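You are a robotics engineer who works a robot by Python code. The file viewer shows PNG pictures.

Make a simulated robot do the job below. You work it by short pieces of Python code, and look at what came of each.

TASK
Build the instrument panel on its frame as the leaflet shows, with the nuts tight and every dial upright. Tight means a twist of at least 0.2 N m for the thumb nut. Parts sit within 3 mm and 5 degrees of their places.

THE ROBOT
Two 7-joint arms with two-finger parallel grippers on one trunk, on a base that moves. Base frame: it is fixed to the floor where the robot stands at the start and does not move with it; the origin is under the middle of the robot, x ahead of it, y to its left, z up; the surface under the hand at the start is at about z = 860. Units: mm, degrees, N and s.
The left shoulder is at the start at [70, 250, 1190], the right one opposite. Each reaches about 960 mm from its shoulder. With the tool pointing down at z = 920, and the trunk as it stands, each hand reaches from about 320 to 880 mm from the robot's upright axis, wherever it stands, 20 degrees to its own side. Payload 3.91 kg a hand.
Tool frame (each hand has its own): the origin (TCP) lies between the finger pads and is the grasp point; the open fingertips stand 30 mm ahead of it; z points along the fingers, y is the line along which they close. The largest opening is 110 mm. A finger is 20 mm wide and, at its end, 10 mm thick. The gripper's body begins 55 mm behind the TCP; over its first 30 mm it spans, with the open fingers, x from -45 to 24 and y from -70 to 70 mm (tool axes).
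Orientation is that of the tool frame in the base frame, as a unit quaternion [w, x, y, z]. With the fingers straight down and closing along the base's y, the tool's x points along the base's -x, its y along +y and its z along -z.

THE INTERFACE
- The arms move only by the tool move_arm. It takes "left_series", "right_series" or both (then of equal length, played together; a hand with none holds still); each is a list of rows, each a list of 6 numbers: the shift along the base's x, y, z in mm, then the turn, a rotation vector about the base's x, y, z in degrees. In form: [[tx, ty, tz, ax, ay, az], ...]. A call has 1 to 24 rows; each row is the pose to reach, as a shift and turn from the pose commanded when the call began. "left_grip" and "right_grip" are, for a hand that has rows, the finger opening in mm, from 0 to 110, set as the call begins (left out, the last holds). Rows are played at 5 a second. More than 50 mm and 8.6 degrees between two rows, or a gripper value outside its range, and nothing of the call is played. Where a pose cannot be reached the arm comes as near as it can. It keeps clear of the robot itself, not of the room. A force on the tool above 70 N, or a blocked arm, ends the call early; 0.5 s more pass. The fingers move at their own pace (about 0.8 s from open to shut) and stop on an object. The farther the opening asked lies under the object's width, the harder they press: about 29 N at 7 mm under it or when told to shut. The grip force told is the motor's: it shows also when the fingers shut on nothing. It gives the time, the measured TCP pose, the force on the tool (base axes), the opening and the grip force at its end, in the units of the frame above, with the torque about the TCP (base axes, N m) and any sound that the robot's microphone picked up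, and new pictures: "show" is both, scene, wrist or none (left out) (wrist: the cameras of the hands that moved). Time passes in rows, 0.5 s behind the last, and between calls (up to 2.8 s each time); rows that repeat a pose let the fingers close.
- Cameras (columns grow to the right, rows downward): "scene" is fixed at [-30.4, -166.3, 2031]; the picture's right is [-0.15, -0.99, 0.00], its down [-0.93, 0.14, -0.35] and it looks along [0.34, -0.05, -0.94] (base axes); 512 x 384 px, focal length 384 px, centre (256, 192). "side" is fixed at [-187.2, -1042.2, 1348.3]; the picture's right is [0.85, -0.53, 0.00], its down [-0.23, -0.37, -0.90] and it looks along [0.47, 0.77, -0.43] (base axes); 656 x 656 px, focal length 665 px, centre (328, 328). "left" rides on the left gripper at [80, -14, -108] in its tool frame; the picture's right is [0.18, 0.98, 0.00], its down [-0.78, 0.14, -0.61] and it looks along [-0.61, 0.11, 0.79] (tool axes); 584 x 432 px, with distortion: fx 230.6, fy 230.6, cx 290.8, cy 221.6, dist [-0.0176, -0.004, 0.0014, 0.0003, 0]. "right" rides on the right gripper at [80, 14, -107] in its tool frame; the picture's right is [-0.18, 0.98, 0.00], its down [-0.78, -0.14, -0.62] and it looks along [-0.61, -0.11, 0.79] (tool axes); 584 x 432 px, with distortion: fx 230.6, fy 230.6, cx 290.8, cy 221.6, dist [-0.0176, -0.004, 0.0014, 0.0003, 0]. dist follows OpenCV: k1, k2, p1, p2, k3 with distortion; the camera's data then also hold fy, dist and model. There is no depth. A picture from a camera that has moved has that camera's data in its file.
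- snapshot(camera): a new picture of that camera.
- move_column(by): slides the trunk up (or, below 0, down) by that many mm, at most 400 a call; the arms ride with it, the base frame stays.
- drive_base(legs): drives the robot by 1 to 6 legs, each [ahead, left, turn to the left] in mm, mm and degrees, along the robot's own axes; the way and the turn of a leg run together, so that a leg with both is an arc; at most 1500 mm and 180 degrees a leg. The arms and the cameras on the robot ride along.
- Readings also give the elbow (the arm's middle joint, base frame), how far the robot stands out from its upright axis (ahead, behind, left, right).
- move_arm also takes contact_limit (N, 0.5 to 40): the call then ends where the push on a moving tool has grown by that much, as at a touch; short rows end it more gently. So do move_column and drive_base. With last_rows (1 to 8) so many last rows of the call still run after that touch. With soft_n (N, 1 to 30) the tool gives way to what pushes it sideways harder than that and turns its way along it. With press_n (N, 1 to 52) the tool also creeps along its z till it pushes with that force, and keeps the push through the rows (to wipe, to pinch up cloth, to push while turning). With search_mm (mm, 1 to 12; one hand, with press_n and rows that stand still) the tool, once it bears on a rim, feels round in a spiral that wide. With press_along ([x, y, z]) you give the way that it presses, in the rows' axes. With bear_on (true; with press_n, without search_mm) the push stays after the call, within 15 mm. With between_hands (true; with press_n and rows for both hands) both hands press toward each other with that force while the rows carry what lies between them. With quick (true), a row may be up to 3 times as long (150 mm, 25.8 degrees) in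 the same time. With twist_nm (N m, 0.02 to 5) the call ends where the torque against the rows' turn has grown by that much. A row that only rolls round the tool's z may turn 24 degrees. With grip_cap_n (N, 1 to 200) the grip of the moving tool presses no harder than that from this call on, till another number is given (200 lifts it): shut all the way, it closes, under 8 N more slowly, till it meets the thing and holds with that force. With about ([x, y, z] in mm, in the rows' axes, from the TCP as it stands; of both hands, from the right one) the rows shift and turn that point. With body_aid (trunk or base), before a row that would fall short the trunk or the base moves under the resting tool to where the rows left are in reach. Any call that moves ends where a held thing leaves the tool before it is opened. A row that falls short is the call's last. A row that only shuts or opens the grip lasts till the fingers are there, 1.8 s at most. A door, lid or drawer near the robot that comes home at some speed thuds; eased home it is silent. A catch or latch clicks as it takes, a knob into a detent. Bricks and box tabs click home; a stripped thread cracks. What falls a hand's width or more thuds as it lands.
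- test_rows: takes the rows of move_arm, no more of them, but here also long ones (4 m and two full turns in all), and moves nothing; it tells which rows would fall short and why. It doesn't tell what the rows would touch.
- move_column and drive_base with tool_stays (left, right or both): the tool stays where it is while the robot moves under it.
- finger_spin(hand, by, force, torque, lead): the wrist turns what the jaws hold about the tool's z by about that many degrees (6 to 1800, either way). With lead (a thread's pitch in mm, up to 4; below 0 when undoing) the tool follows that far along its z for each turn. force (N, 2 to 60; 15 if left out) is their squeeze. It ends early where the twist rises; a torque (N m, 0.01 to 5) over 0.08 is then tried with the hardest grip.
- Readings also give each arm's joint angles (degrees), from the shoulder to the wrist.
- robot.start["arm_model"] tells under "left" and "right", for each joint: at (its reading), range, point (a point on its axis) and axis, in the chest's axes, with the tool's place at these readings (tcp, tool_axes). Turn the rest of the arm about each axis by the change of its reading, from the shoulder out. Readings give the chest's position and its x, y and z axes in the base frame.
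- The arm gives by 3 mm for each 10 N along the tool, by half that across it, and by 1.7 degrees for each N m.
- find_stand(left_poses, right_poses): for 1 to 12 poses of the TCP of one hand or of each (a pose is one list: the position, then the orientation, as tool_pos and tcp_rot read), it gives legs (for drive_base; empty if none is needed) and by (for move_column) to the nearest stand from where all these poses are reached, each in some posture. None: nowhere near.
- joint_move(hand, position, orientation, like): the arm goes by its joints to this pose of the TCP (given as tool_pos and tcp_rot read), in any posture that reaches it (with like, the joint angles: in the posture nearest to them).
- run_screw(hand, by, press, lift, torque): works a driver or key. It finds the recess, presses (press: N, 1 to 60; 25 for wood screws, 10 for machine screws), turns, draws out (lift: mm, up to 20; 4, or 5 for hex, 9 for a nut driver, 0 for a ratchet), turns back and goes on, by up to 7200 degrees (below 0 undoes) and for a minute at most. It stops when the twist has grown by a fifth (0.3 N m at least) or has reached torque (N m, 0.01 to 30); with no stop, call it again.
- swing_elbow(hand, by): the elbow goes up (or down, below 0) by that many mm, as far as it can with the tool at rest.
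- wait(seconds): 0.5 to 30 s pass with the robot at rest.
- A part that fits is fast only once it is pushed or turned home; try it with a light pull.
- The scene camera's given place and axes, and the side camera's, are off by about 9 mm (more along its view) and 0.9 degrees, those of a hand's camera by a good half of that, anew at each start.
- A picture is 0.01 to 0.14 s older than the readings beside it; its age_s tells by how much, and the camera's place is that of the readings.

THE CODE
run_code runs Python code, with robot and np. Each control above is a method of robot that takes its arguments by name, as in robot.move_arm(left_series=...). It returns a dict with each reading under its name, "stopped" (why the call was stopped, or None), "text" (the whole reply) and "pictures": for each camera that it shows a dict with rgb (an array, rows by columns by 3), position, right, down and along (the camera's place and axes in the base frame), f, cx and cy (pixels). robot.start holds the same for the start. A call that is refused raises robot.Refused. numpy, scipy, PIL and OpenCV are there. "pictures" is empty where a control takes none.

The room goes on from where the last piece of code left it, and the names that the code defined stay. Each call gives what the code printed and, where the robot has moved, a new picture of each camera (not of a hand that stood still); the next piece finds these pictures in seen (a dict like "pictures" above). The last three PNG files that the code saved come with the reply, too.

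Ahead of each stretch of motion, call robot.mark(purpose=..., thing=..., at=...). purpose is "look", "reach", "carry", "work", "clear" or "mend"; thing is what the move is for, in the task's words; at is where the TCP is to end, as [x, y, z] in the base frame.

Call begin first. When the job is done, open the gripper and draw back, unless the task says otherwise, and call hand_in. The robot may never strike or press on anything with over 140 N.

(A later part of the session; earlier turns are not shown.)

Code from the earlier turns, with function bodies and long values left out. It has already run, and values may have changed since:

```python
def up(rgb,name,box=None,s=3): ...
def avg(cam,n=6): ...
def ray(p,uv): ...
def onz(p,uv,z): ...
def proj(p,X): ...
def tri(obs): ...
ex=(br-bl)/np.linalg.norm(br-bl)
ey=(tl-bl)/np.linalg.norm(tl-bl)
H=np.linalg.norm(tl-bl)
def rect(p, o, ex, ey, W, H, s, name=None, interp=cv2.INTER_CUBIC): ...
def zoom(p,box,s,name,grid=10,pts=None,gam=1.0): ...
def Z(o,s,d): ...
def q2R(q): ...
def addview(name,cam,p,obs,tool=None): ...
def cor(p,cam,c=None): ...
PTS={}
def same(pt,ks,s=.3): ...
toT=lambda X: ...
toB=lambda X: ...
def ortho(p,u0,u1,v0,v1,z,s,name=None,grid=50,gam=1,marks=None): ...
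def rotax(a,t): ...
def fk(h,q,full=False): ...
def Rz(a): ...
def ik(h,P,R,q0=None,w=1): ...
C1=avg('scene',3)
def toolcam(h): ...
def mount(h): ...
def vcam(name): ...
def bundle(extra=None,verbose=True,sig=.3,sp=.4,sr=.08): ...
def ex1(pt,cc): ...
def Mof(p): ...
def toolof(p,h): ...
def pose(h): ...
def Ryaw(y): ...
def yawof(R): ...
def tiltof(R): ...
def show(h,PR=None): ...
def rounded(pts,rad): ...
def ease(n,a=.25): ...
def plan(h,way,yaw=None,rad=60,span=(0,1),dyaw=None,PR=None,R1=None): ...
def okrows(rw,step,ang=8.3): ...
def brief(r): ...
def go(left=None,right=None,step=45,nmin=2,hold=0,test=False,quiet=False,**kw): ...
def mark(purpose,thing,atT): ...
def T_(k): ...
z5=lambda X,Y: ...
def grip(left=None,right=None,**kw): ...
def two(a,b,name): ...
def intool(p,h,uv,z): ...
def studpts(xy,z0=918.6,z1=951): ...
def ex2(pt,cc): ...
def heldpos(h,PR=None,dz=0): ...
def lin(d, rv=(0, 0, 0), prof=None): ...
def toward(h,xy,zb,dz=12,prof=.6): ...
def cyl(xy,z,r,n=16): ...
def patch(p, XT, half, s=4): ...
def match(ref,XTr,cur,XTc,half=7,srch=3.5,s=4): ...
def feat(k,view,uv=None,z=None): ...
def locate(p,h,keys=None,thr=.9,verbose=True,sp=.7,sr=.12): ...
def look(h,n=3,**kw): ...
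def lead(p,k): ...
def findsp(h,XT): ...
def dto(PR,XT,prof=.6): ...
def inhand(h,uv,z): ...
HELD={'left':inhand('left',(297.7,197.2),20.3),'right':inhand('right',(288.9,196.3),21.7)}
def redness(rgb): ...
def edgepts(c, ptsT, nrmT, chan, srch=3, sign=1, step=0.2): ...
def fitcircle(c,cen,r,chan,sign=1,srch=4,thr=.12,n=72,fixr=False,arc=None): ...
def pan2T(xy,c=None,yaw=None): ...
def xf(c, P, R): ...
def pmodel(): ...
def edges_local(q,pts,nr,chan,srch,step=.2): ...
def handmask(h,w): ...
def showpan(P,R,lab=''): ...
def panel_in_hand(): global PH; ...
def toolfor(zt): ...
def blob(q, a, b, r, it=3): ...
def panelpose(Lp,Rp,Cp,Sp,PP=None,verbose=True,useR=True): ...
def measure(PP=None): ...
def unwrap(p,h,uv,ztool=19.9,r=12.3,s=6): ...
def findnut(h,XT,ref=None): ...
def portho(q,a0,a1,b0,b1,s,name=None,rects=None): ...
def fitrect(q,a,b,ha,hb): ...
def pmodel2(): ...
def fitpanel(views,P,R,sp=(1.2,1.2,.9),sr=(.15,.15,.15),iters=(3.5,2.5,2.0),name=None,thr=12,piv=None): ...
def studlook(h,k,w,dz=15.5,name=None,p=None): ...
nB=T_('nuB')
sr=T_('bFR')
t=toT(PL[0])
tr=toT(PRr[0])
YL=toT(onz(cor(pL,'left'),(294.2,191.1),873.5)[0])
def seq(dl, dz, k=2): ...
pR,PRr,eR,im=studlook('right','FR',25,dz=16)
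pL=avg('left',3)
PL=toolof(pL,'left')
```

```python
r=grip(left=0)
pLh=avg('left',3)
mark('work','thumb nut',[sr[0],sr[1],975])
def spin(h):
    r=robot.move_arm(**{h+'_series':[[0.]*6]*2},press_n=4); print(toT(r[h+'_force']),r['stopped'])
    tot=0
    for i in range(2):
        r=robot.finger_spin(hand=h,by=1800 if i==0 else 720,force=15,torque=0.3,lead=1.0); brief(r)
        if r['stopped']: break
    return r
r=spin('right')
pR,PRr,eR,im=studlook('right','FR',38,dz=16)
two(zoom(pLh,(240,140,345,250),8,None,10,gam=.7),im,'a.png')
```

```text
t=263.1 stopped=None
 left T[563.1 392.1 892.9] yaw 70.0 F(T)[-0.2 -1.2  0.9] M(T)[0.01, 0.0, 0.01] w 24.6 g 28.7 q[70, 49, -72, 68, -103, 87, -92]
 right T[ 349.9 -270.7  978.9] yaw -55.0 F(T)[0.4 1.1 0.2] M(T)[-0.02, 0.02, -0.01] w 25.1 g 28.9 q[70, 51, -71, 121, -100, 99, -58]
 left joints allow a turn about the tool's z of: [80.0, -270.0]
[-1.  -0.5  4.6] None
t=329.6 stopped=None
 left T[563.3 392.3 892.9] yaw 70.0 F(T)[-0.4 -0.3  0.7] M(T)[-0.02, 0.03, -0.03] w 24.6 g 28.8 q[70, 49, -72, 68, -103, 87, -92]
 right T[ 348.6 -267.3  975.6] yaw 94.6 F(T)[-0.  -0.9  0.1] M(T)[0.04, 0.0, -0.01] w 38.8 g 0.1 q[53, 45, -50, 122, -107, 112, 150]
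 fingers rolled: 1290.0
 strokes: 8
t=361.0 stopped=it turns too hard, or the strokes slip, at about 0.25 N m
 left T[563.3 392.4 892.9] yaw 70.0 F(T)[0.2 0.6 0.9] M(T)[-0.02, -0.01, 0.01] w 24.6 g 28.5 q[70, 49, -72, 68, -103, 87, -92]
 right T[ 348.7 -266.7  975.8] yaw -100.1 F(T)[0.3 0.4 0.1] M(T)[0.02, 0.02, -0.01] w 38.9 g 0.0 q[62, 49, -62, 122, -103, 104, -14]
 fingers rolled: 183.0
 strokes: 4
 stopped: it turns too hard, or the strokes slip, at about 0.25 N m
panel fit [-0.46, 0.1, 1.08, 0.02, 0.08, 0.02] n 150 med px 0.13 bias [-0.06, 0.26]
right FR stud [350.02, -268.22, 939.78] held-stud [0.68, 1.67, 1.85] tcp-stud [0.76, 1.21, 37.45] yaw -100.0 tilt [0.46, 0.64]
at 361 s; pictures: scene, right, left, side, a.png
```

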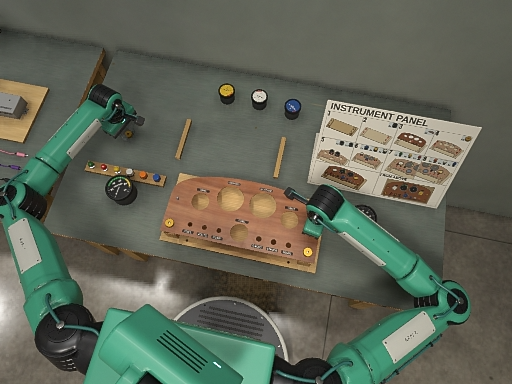

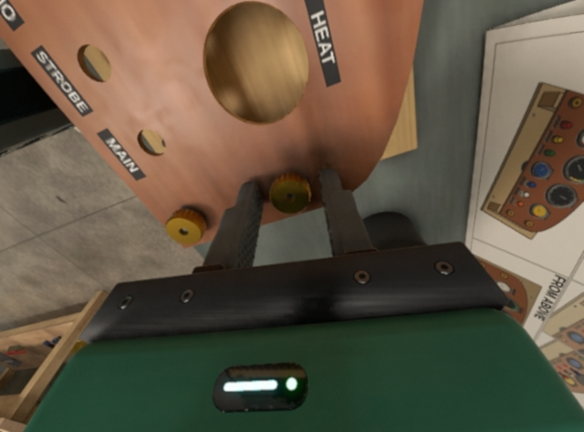

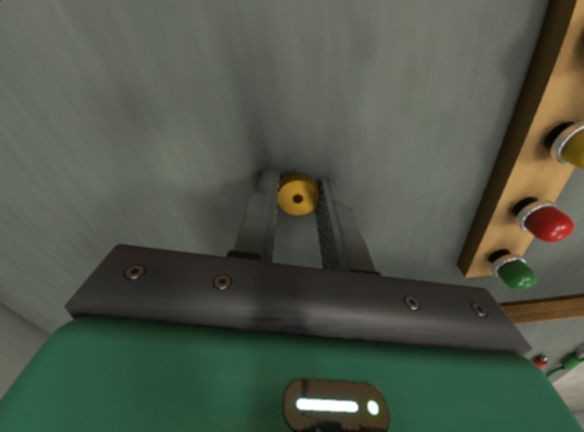

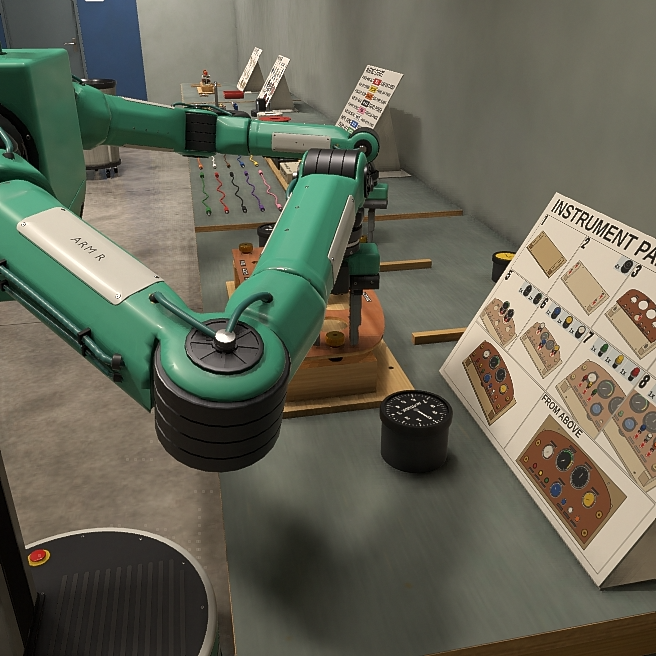

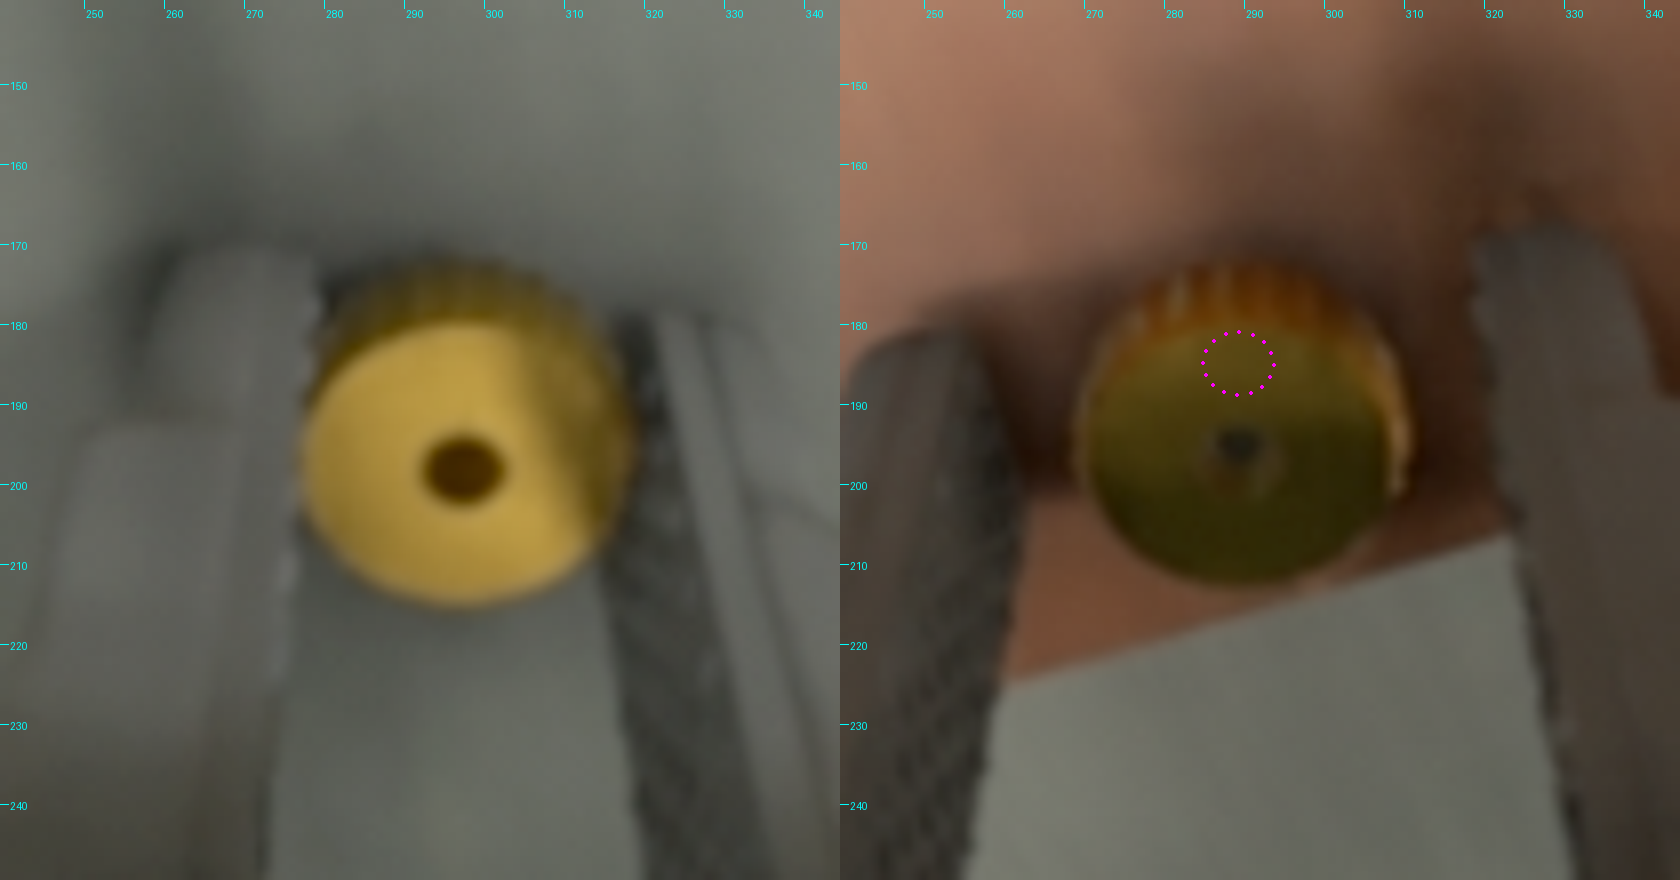

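```python
HELD['left']=inhand('left',(297.3,198.2),19.3); print(HELD)
C14=avg('scene',4);S14=avg('side',4)
hub,res=tri([(vcam('S0'),Z((240,320),5,dict(a=(880,449)))['a']),(vcam('R1'),Z((140,140),5,dict(a=(593,143)))['a'])]); alt=toT(hub); print(alt,res)
zt=alt[2]
ims=[ortho(c,alt[0]-60,alt[0]+60,alt[1]-60,alt[1]+60,zt,5,grid=20,gam=.7,marks=[[alt[0],alt[1],43]]) for c in(vcam('R1'),cor(S14,'side'))]
two(*ims,'a.png')
asi=toT(onz(cor(C14,'scene'),(118.5,187),zt)[0]); print(asi)
two(ortho(cor(C14,'scene'),asi[0]-60,asi[0]+60,asi[1]-60,asi[1]+60,zt,5,grid=20,gam=.7,marks=[[asi[0],asi[1],43]]),ortho(cor(C1,'scene'),250,370,320,440,zt,5,grid=20,gam=.7),'b.png')
Sc=cor(S14,'side')
zoom(S14,(365,380,470,485),10,'c.png',10,proj(Sc,cyl(alt,zt+1,43.5,36)+cyl(alt,zt-9,43.5,36)+cyl(alt,858,40,36)),gam=.55)
```

```text
{'left': array([-0.4,  0. , 19.3]), 'right': array([-0. , -0.4, 19.6])}
[ 416.1 -417.9  920.1] [array([ 0.6, -0.3]), array([-0.1, -0.4])]
[355.9 337.  920.1]
at 361 s; pictures: a.png, b.png, c.png
```

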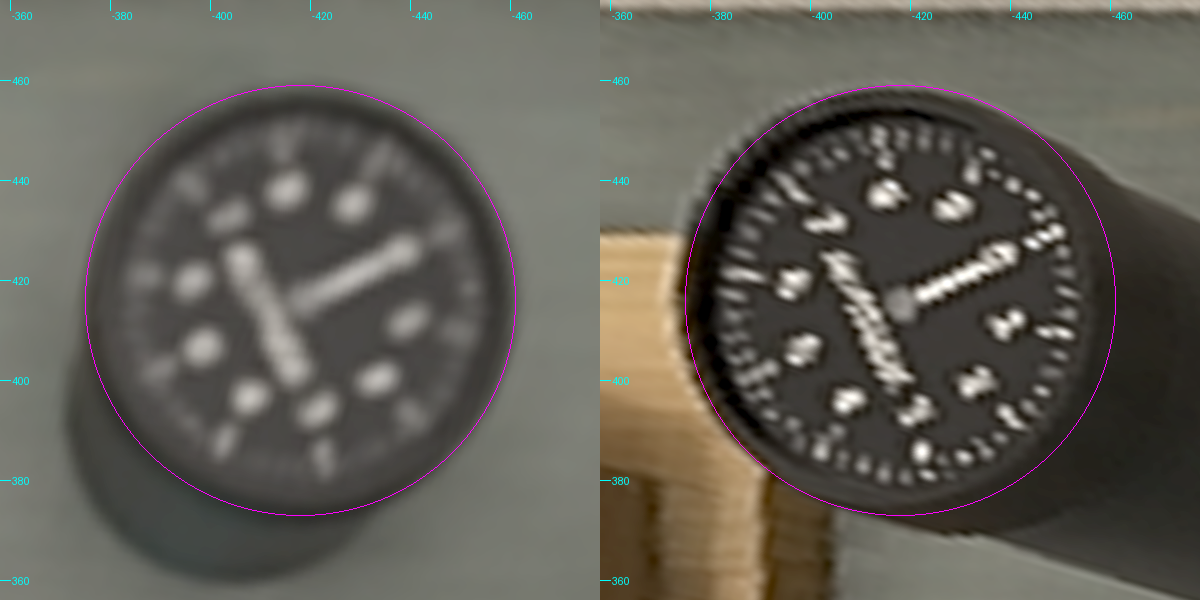

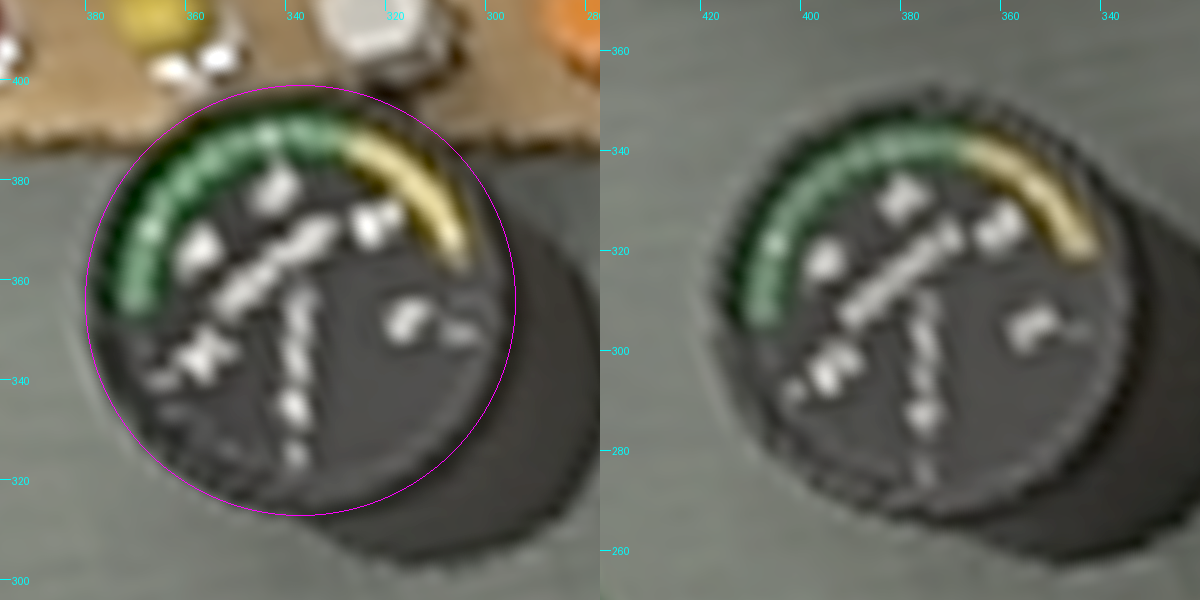

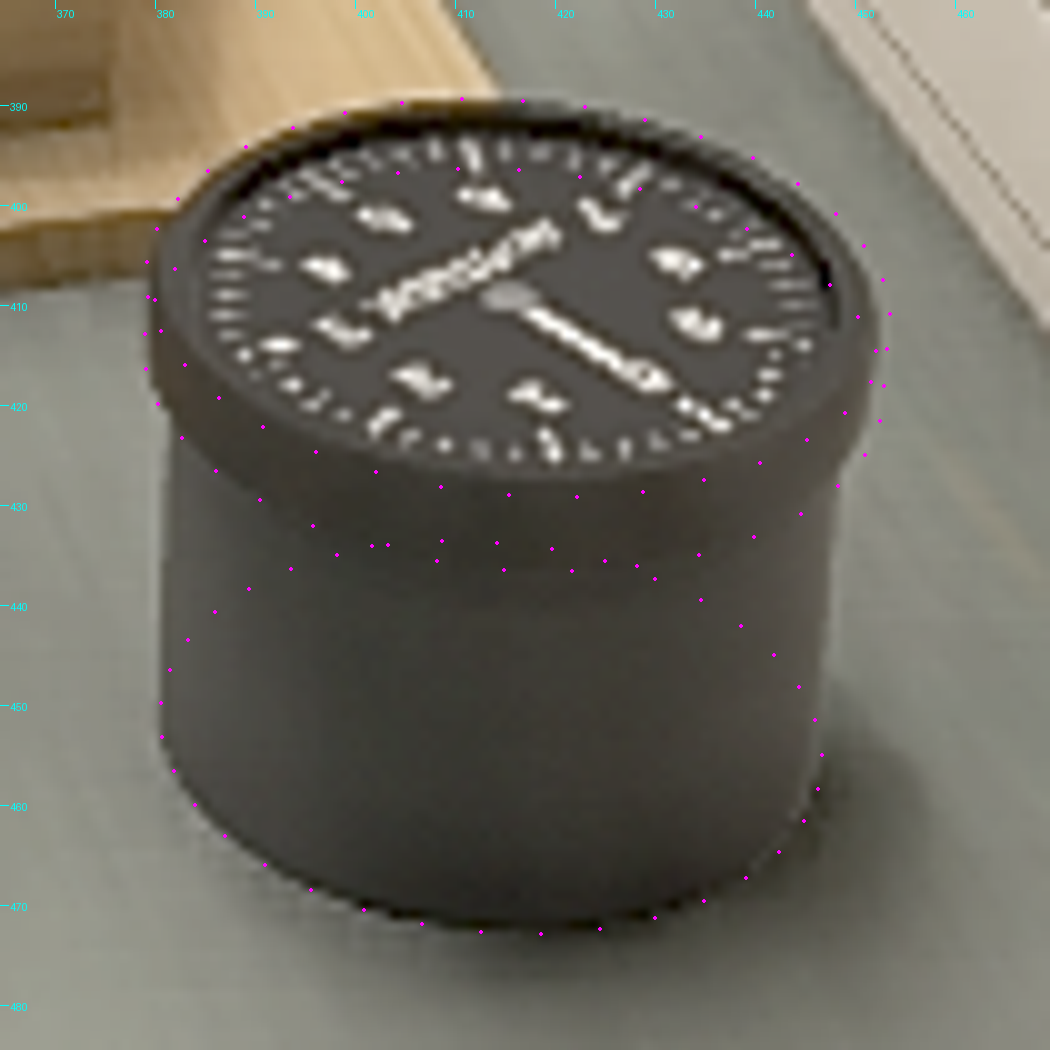

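```python
sl=T_('bFL'); PL=pose('left'); t=toT(PL[0]); tr=toT(PRr[0])
mark('carry','thumb nuts',[sl[0],sl[1],979])
r=go(plan('left',[[t[0]-5,t[1]-5,1015],[sl[0]+12,sl[1]+14,1015],[sl[0],sl[1],994]],yaw=70,rad=[80,20],PR=PL),
     plan('right',[[tr[0],tr[1],1025],[alt[0]-5,alt[1]+10,1015],[alt[0],alt[1],972]],yaw=-110,rad=[30,35],PR=PRr,span=(.1,.9)),right_grip=103)
pL,PL,eL,im=studlook('left','FL',24.6,dz=16,name='a.png')
```

```text
rows 12
t=364.4 stopped=None
 left T[349.8 144.2 996.1] yaw 70.0 F(T)[ 0.2  0.6 -0.1] M(T)[-0.0, 0.03, -0.02] w 24.6 g 29.4 q[72, 48, -70, 121, -98, 101, -39]
 right T[ 414.  -420.3  970.7] yaw -110.2 F(T)[-0.4 -0.1 -0.1] M(T)[0.01, 0.0, 0.0] w 103.2 g 0.0 q[67, 63, -66, 107, -99, 96, -29]
 left joints allow a turn about the tool's z of: [130.0, -210.0]
 right joints allow a turn about the tool's z of: [200.0, -140.0]
panel fit [-0.54, -0.13, -1.07, 0.03, 0.03, -0.09] n 109 med px 0.11 bias [-0.1, 0.32]
left FL stud [351.29, 141.56, 937.62] held-stud [0.13, 1.32, 20.89] tcp-stud [-0.02, 1.21, 56.2] yaw 69.9 tilt [0.06, -0.43]
at 364 s; pictures: scene, right, left, side, a.png
```

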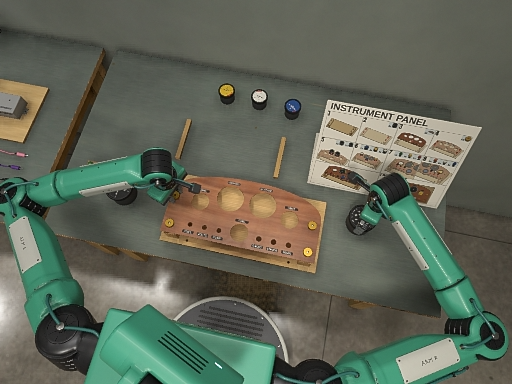

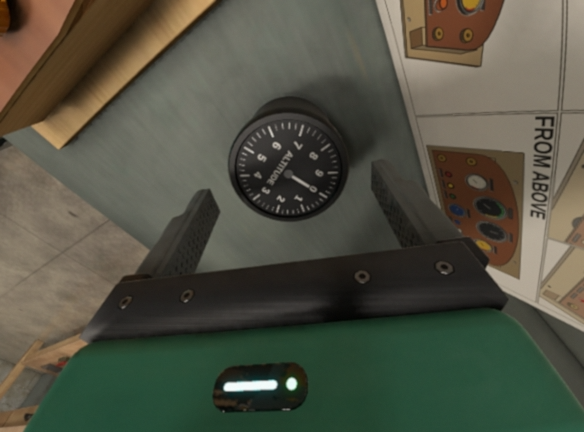

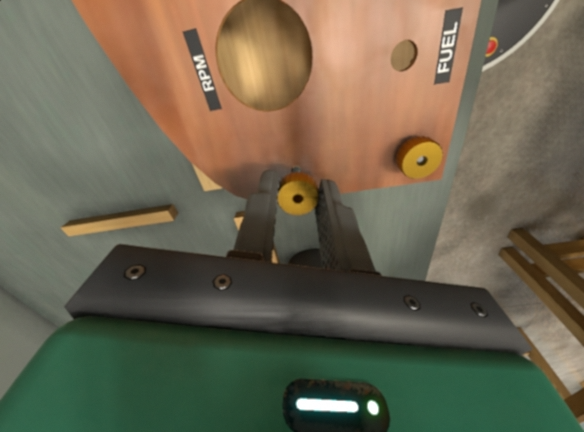

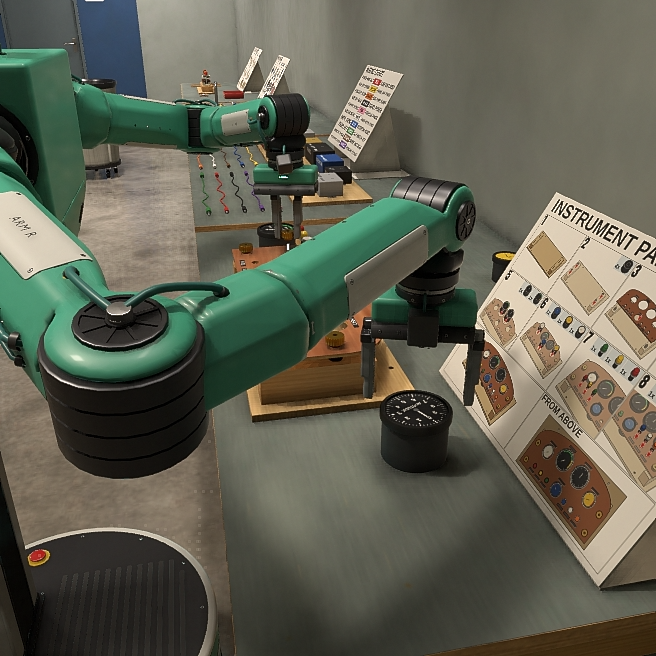

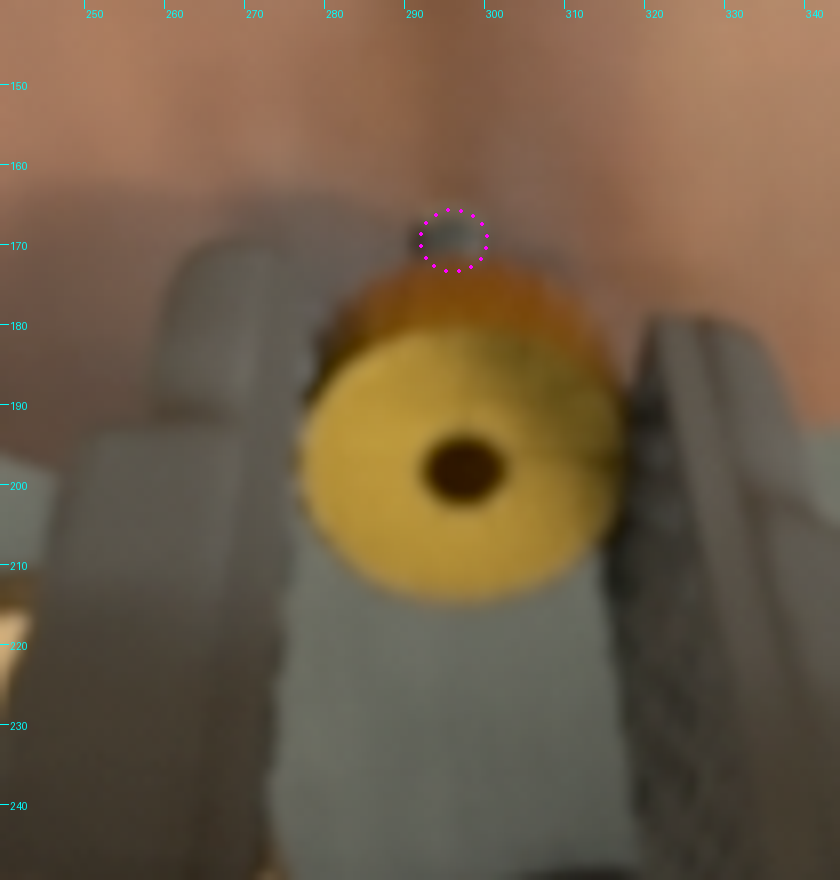

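```python
R15=avg('right',8); c15=cor(R15,'right'); PRr=toolof(R15,'right'); show('right',PRr)
ortho(c15,alt[0]-55,alt[0]+55,alt[1]-55,alt[1]+55,920.5,9,'a.png',grid=10,gam=.7,marks=[[alt[0],alt[1],43]])
bl2=PTS['lfBL']; tl2=bl2+ey*H
im=rect(c15,bl2+ey*110+ex*195,ex,-ey,215,110,8,'b.png')
```

```text
right T [414.24, -418.62, 970.9] yaw -110.23 tilt [-0.21, 0.04]
at 364 s; pictures: a.png, b.png
```

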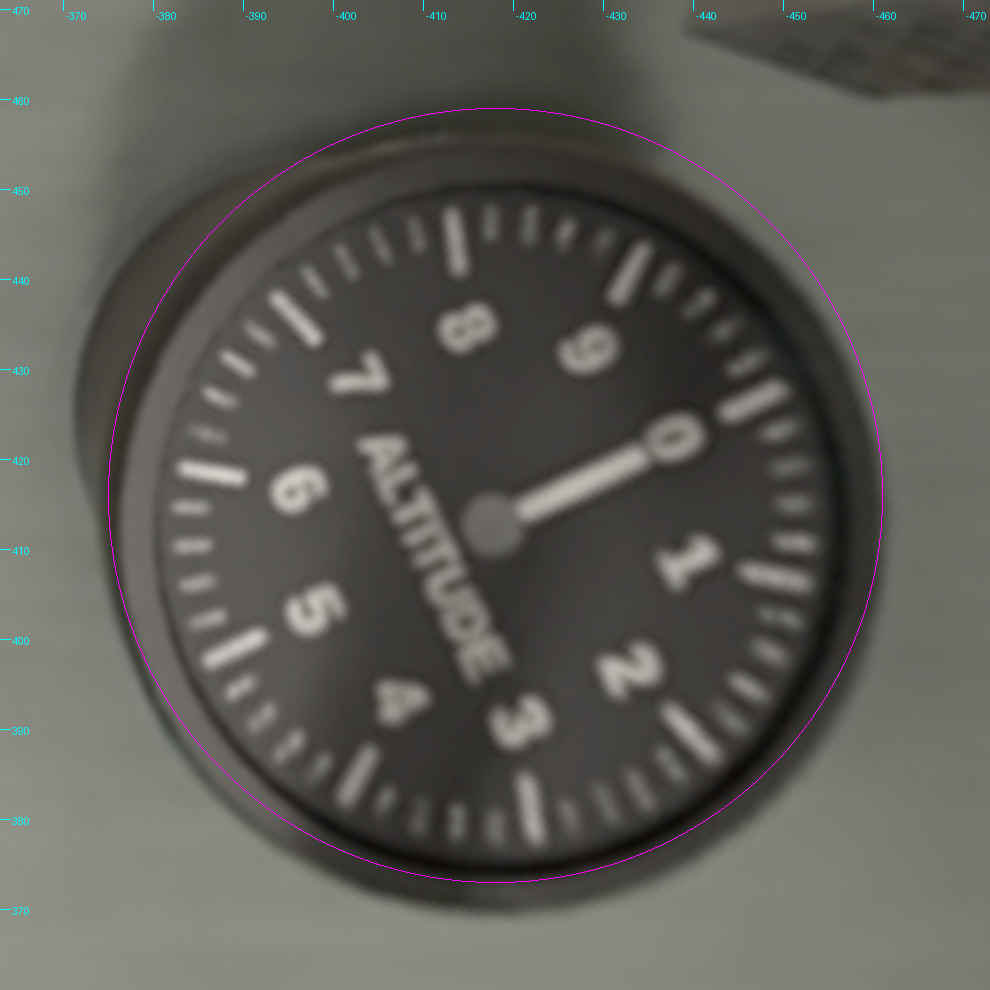

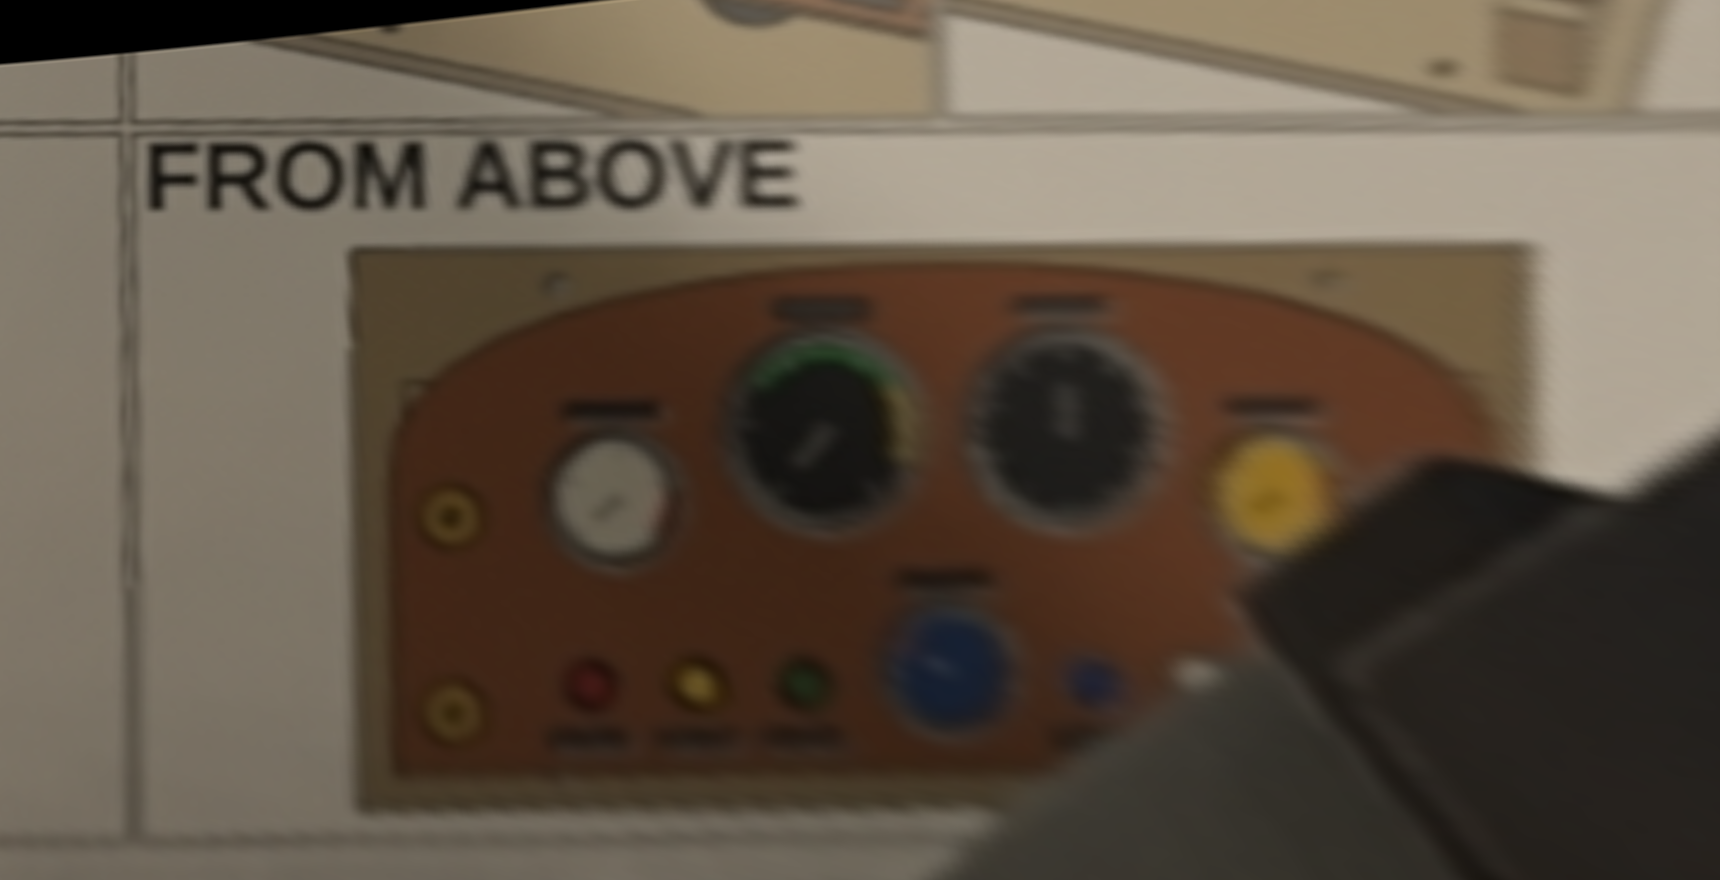

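```python
A_alt=np.array([412.8,-417.9,920.5])
r=go(lin([-.1,-1.35,-6],rv=(.3,0,0),prof=.6),dto(PRr,[A_alt[0],A_alt[1],942.5]),step=9)
pL,PL,eL,im=studlook('left','FL',24.6,dz=16)
R16=avg('right',4); PRr=toolof(R16,'right'); show('right',PRr)
ortho(cor(R16,'right'),A_alt[0]-65,A_alt[0]+65,A_alt[1]-65,A_alt[1]+65,920.5,7,'a.png',grid=10,gam=.7,marks=[[A_alt[0],A_alt[1],43],list(toT(PRr[0])[:2])+[.6]])
zoom(avg('side',2),(355,360,485,485),8,'b.png',10,gam=.6)
```

```text
rows 4
t=365.6 stopped=None
 left T[351.5 141.6 988.7] yaw 70.1 F(T)[ 0.1 -0.5 -0.7] M(T)[-0.0, 0.01, 0.02] w 24.6 g 28.8 q[72, 47, -72, 121, -98, 100, -39]
 right T[ 412.4 -420.1  943.2] yaw -110.2 F(T)[0.7 0.7 0.8] M(T)[-0.02, 0.0, 0.0] w 103.2 g 0.1 q[66, 63, -69, 106, -101, 92, -29]
 left joints allow a turn about the tool's z of: [130.0, -210.0]
 right joints allow a turn about the tool's z of: [200.0, -140.0]
panel fit [-0.35, 0.09, 0.49, 0.0, 0.04, -0.07] n 110 med px 0.11 bias [0.06, 0.29]
left FL stud [351.48, 141.76, 939.2] held-stud [0.24, -0.7, 14.15] tcp-stud [0.11, -1.23, 49.45] yaw 70.0 tilt [0.02, 0.24]
right T [412.34, -418.42, 943.63] yaw -110.13 tilt [-0.2, 0.18]
at 366 s; pictures: scene, right, left, side, a.png, b.png
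```

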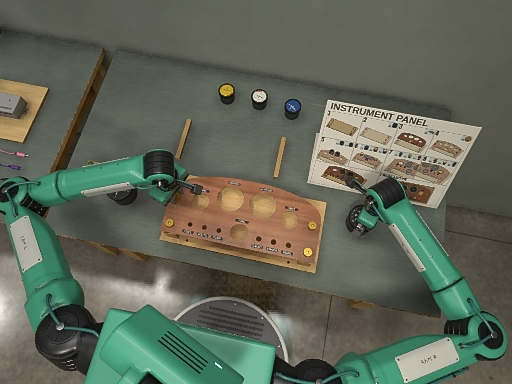

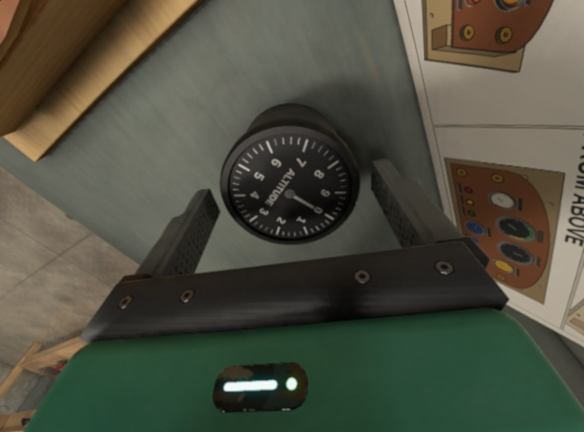

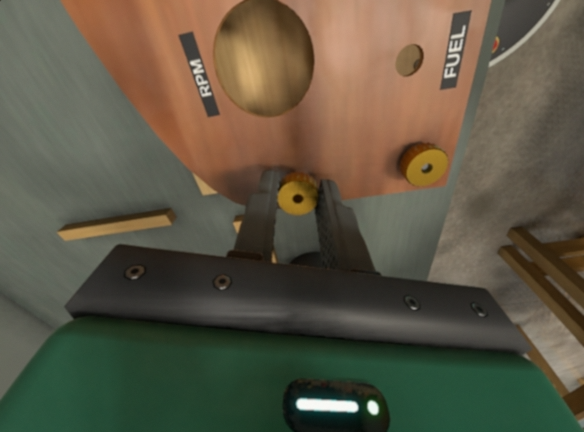

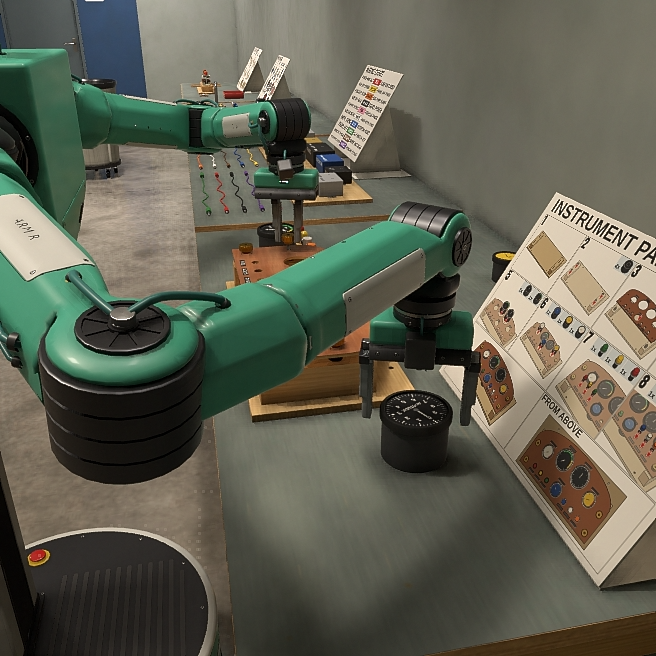

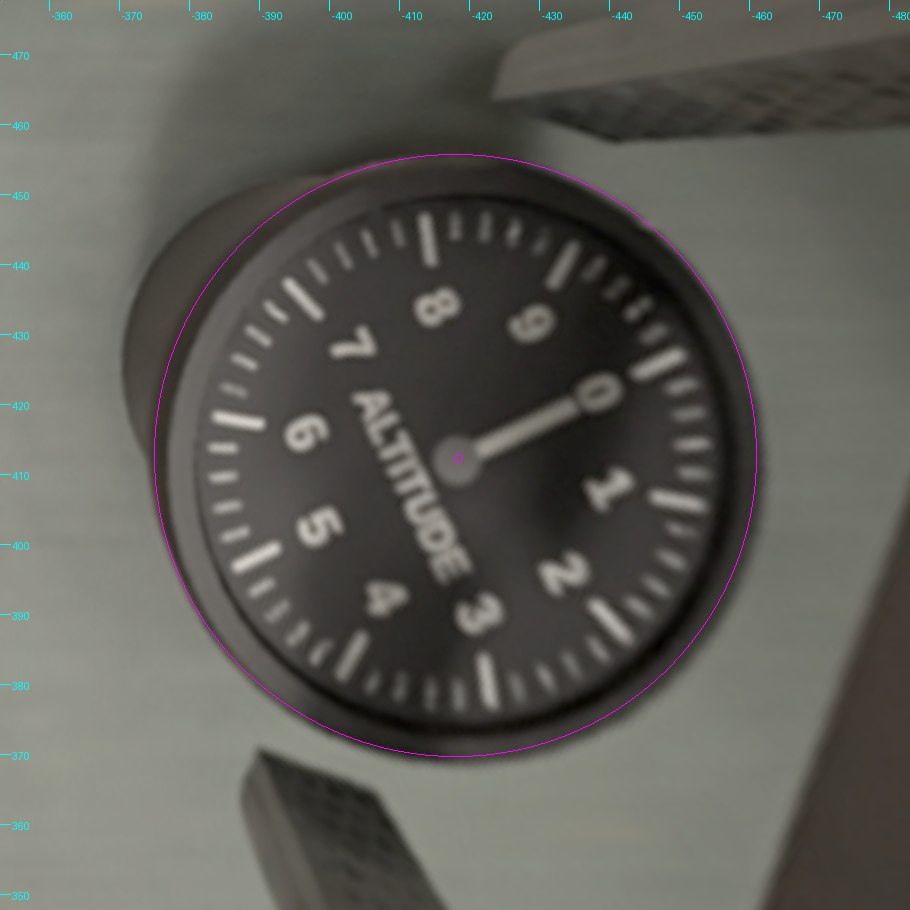

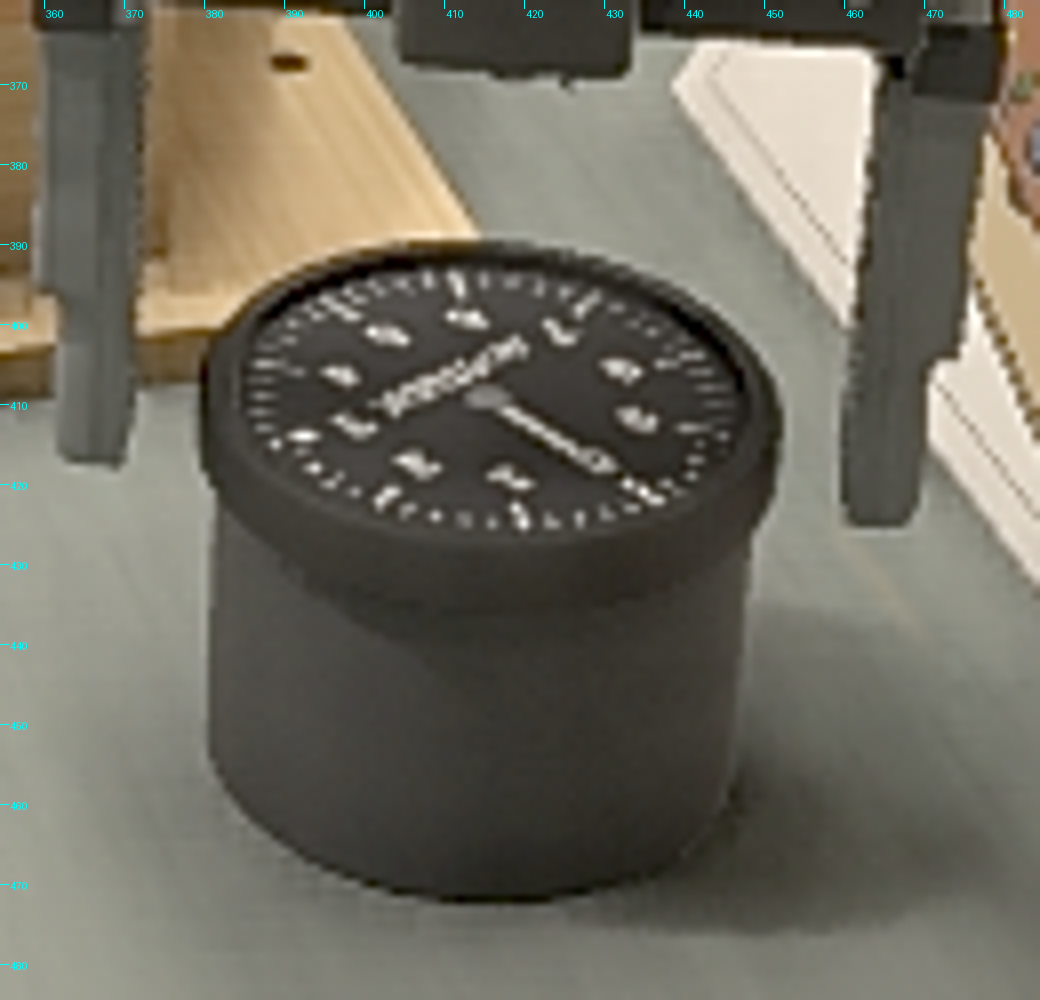

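```python
r=go(lin([-.2,.55,-10.2],prof=.15),lambda n:[[0.]*6]*n,step=2,contact_limit=7,right_grip=0)
pL,PL,eL,im=studlook('left','FL',24.6,dz=16)
R17=avg('right',4); PRr=toolof(R17,'right'); show('right',PRr)
two(im,ortho(cor(R17,'right'),A_alt[0]-65,A_alt[0]+65,A_alt[1]-65,A_alt[1]+65,920.5,7,grid=10,gam=.7,marks=[[A_alt[0],A_alt[1],43],list(toT(PRr[0])[:2])+[.6]]),'a.png')
```

```text
rows 7
t=367.4 stopped=None
 left T[352.8 141.5 978.7] yaw 70.1 F(T)[ 4.5 -0.4  2.3] M(T)[0.05, 0.07, 0.01] w 24.6 g 28.7 q[71, 48, -72, 121, -100, 100, -39]
 right T[ 412.1 -420.2  943.1] yaw -110.3 F(T)[-0.2 -0.5  1.5] M(T)[0.05, 0.01, -0.01] w 84.4 g 28.8 q[66, 63, -69, 107, -101, 92, -28]
 left joints allow a turn about the tool's z of: [130.0, -210.0]
 right joints allow a turn about the tool's z of: [200.0, -140.0]
panel fit [-0.58, 1.61, 0.58, 0.02, 0.08, -0.05] n 110 med px 0.08 bias [-0.02, 0.3]
left FL stud [351.26, 143.29, 939.28] held-stud [0.03, -0.41, 4.9] tcp-stud [-0.13, -0.87, 40.2] yaw 70.0 tilt [0.08, 0.11]
right T [412.54, -418.6, 943.44] yaw -110.24 tilt [0.14, 0.04]
at 367 s; pictures: scene, right, left, side, a.png
```

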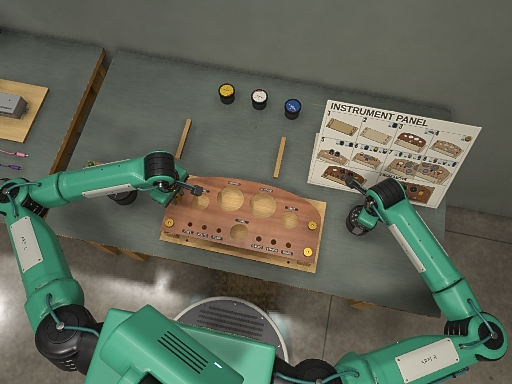

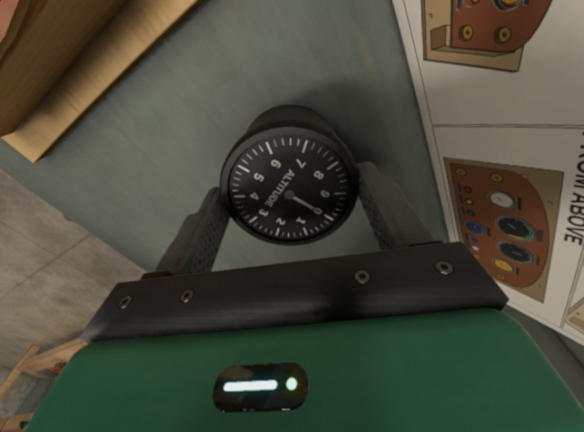

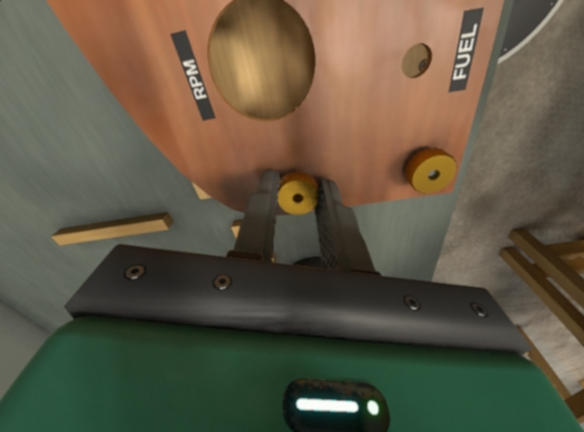

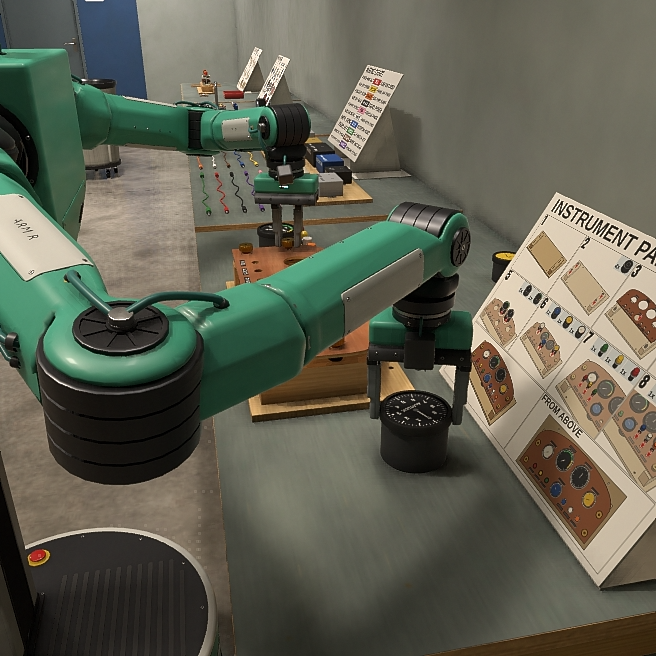

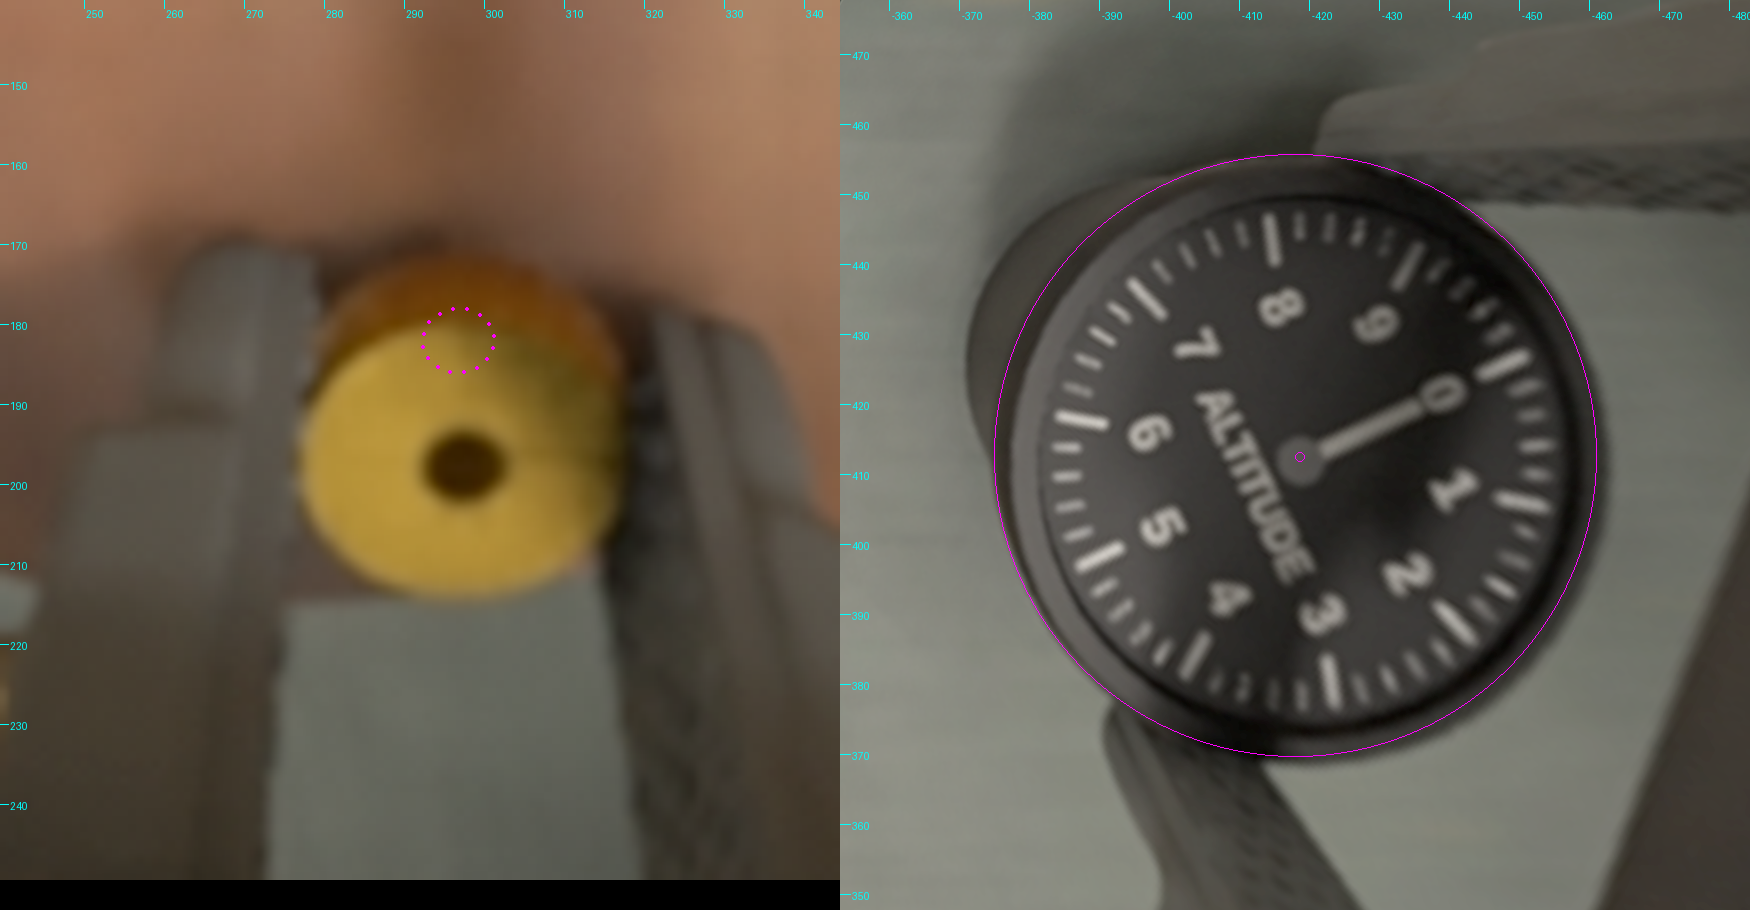

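```python
mark('work','thumb nut',[sl[0],sl[1],975])
d=[float(x) for x in toB([.7,0,0])]+[0,0,0]
r=robot.move_arm(left_series=[d]*2,press_n=4); brief(r)
pL,PL,eL,im=studlook('left','FL',24.6,dz=16)
assert eL[2]<5.5
for i in range(2):
    r=robot.finger_spin(hand='left',by=1800 if i==0 else 720,force=15,torque=0.3,lead=1.0); brief(r)
    if r['stopped']: break
pL,PL,eL,im=studlook('left','FL',38,dz=16,name='a.png')
```

```text
t=368.0 stopped=None
 left T[352.8 141.5 978.7] yaw 70.0 F(T)[ 0.8 -0.7  5.6] M(T)[0.01, -0.03, 0.03] w 24.6 g 29.1 q[71, 48, -72, 121, -100, 100, -39]
 right T[ 412.  -420.2  943.1] yaw -110.3 F(T)[ 0.7 -0.4  1.4] M(T)[0.08, -0.04, -0.04] w 84.4 g 28.6 q[66, 63, -69, 107, -101, 92, -28]
 left joints allow a turn about the tool's z of: [130.0, -210.0]
panel fit [-0.58, 1.65, 0.58, 0.02, 0.09, -0.05] n 110 med px 0.09 bias [-0.01, 0.29]
left FL stud [351.26, 143.33, 939.28] held-stud [0.03, -0.43, 4.89] tcp-stud [-0.11, -0.88, 40.19] yaw 70.0 tilt [0.03, 0.11]
t=432.5 stopped=None
 left T[350.3 142.1 977. ] yaw -40.8 F(T)[-0.4 -0.7  0.1] M(T)[-0.02, -0.03, -0.01] w 39.8 g 0.2 q[70, 48, -71, 121, -100, 99, -150]
 right T[ 412.1 -420.1  943. ] yaw -110.2 F(T)[-0.2 -0.7  1. ] M(T)[0.05, 0.01, 0.0] w 84.4 g 29.2 q[66, 63, -69, 107, -101, 92, -28]
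 fingers rolled: 1190.0
 strokes: 8
t=464.8 stopped=the twist at the wrist rose to the torque asked for
 left T[350.8 140.6 977.2] yaw 20.8 F(T)[-0.1  0.4 -0.2] M(T)[0.01, 0.01, 0.02] w 39.3 g 0.0 q[67, 46, -68, 121, -102, 102, -89]
 right T[ 412.1 -420.   943. ] yaw -110.2 F(T)[ 0.9  0.  -1.2] M(T)[-0.0, 0.01, -0.02] w 84.4 g 29.0 q[66, 63, -69, 107, -101, 92, -28]
 fingers rolled: 286.0
 strokes: 4
 stopped: the twist at the wrist rose to the torque asked for
panel fit [-0.66, 0.68, -0.61, 0.06, 0.01, -0.17] n 132 med px 0.15 bias [-0.16, 0.28]
left FL stud [351.2, 142.41, 938.09] held-stud [-0.84, -1.38, 2.84] tcp-stud [-1.35, -1.48, 38.13] yaw 20.8 tilt [0.24, -0.09]
at 465 s; pictures: scene, left, side, a.png
```

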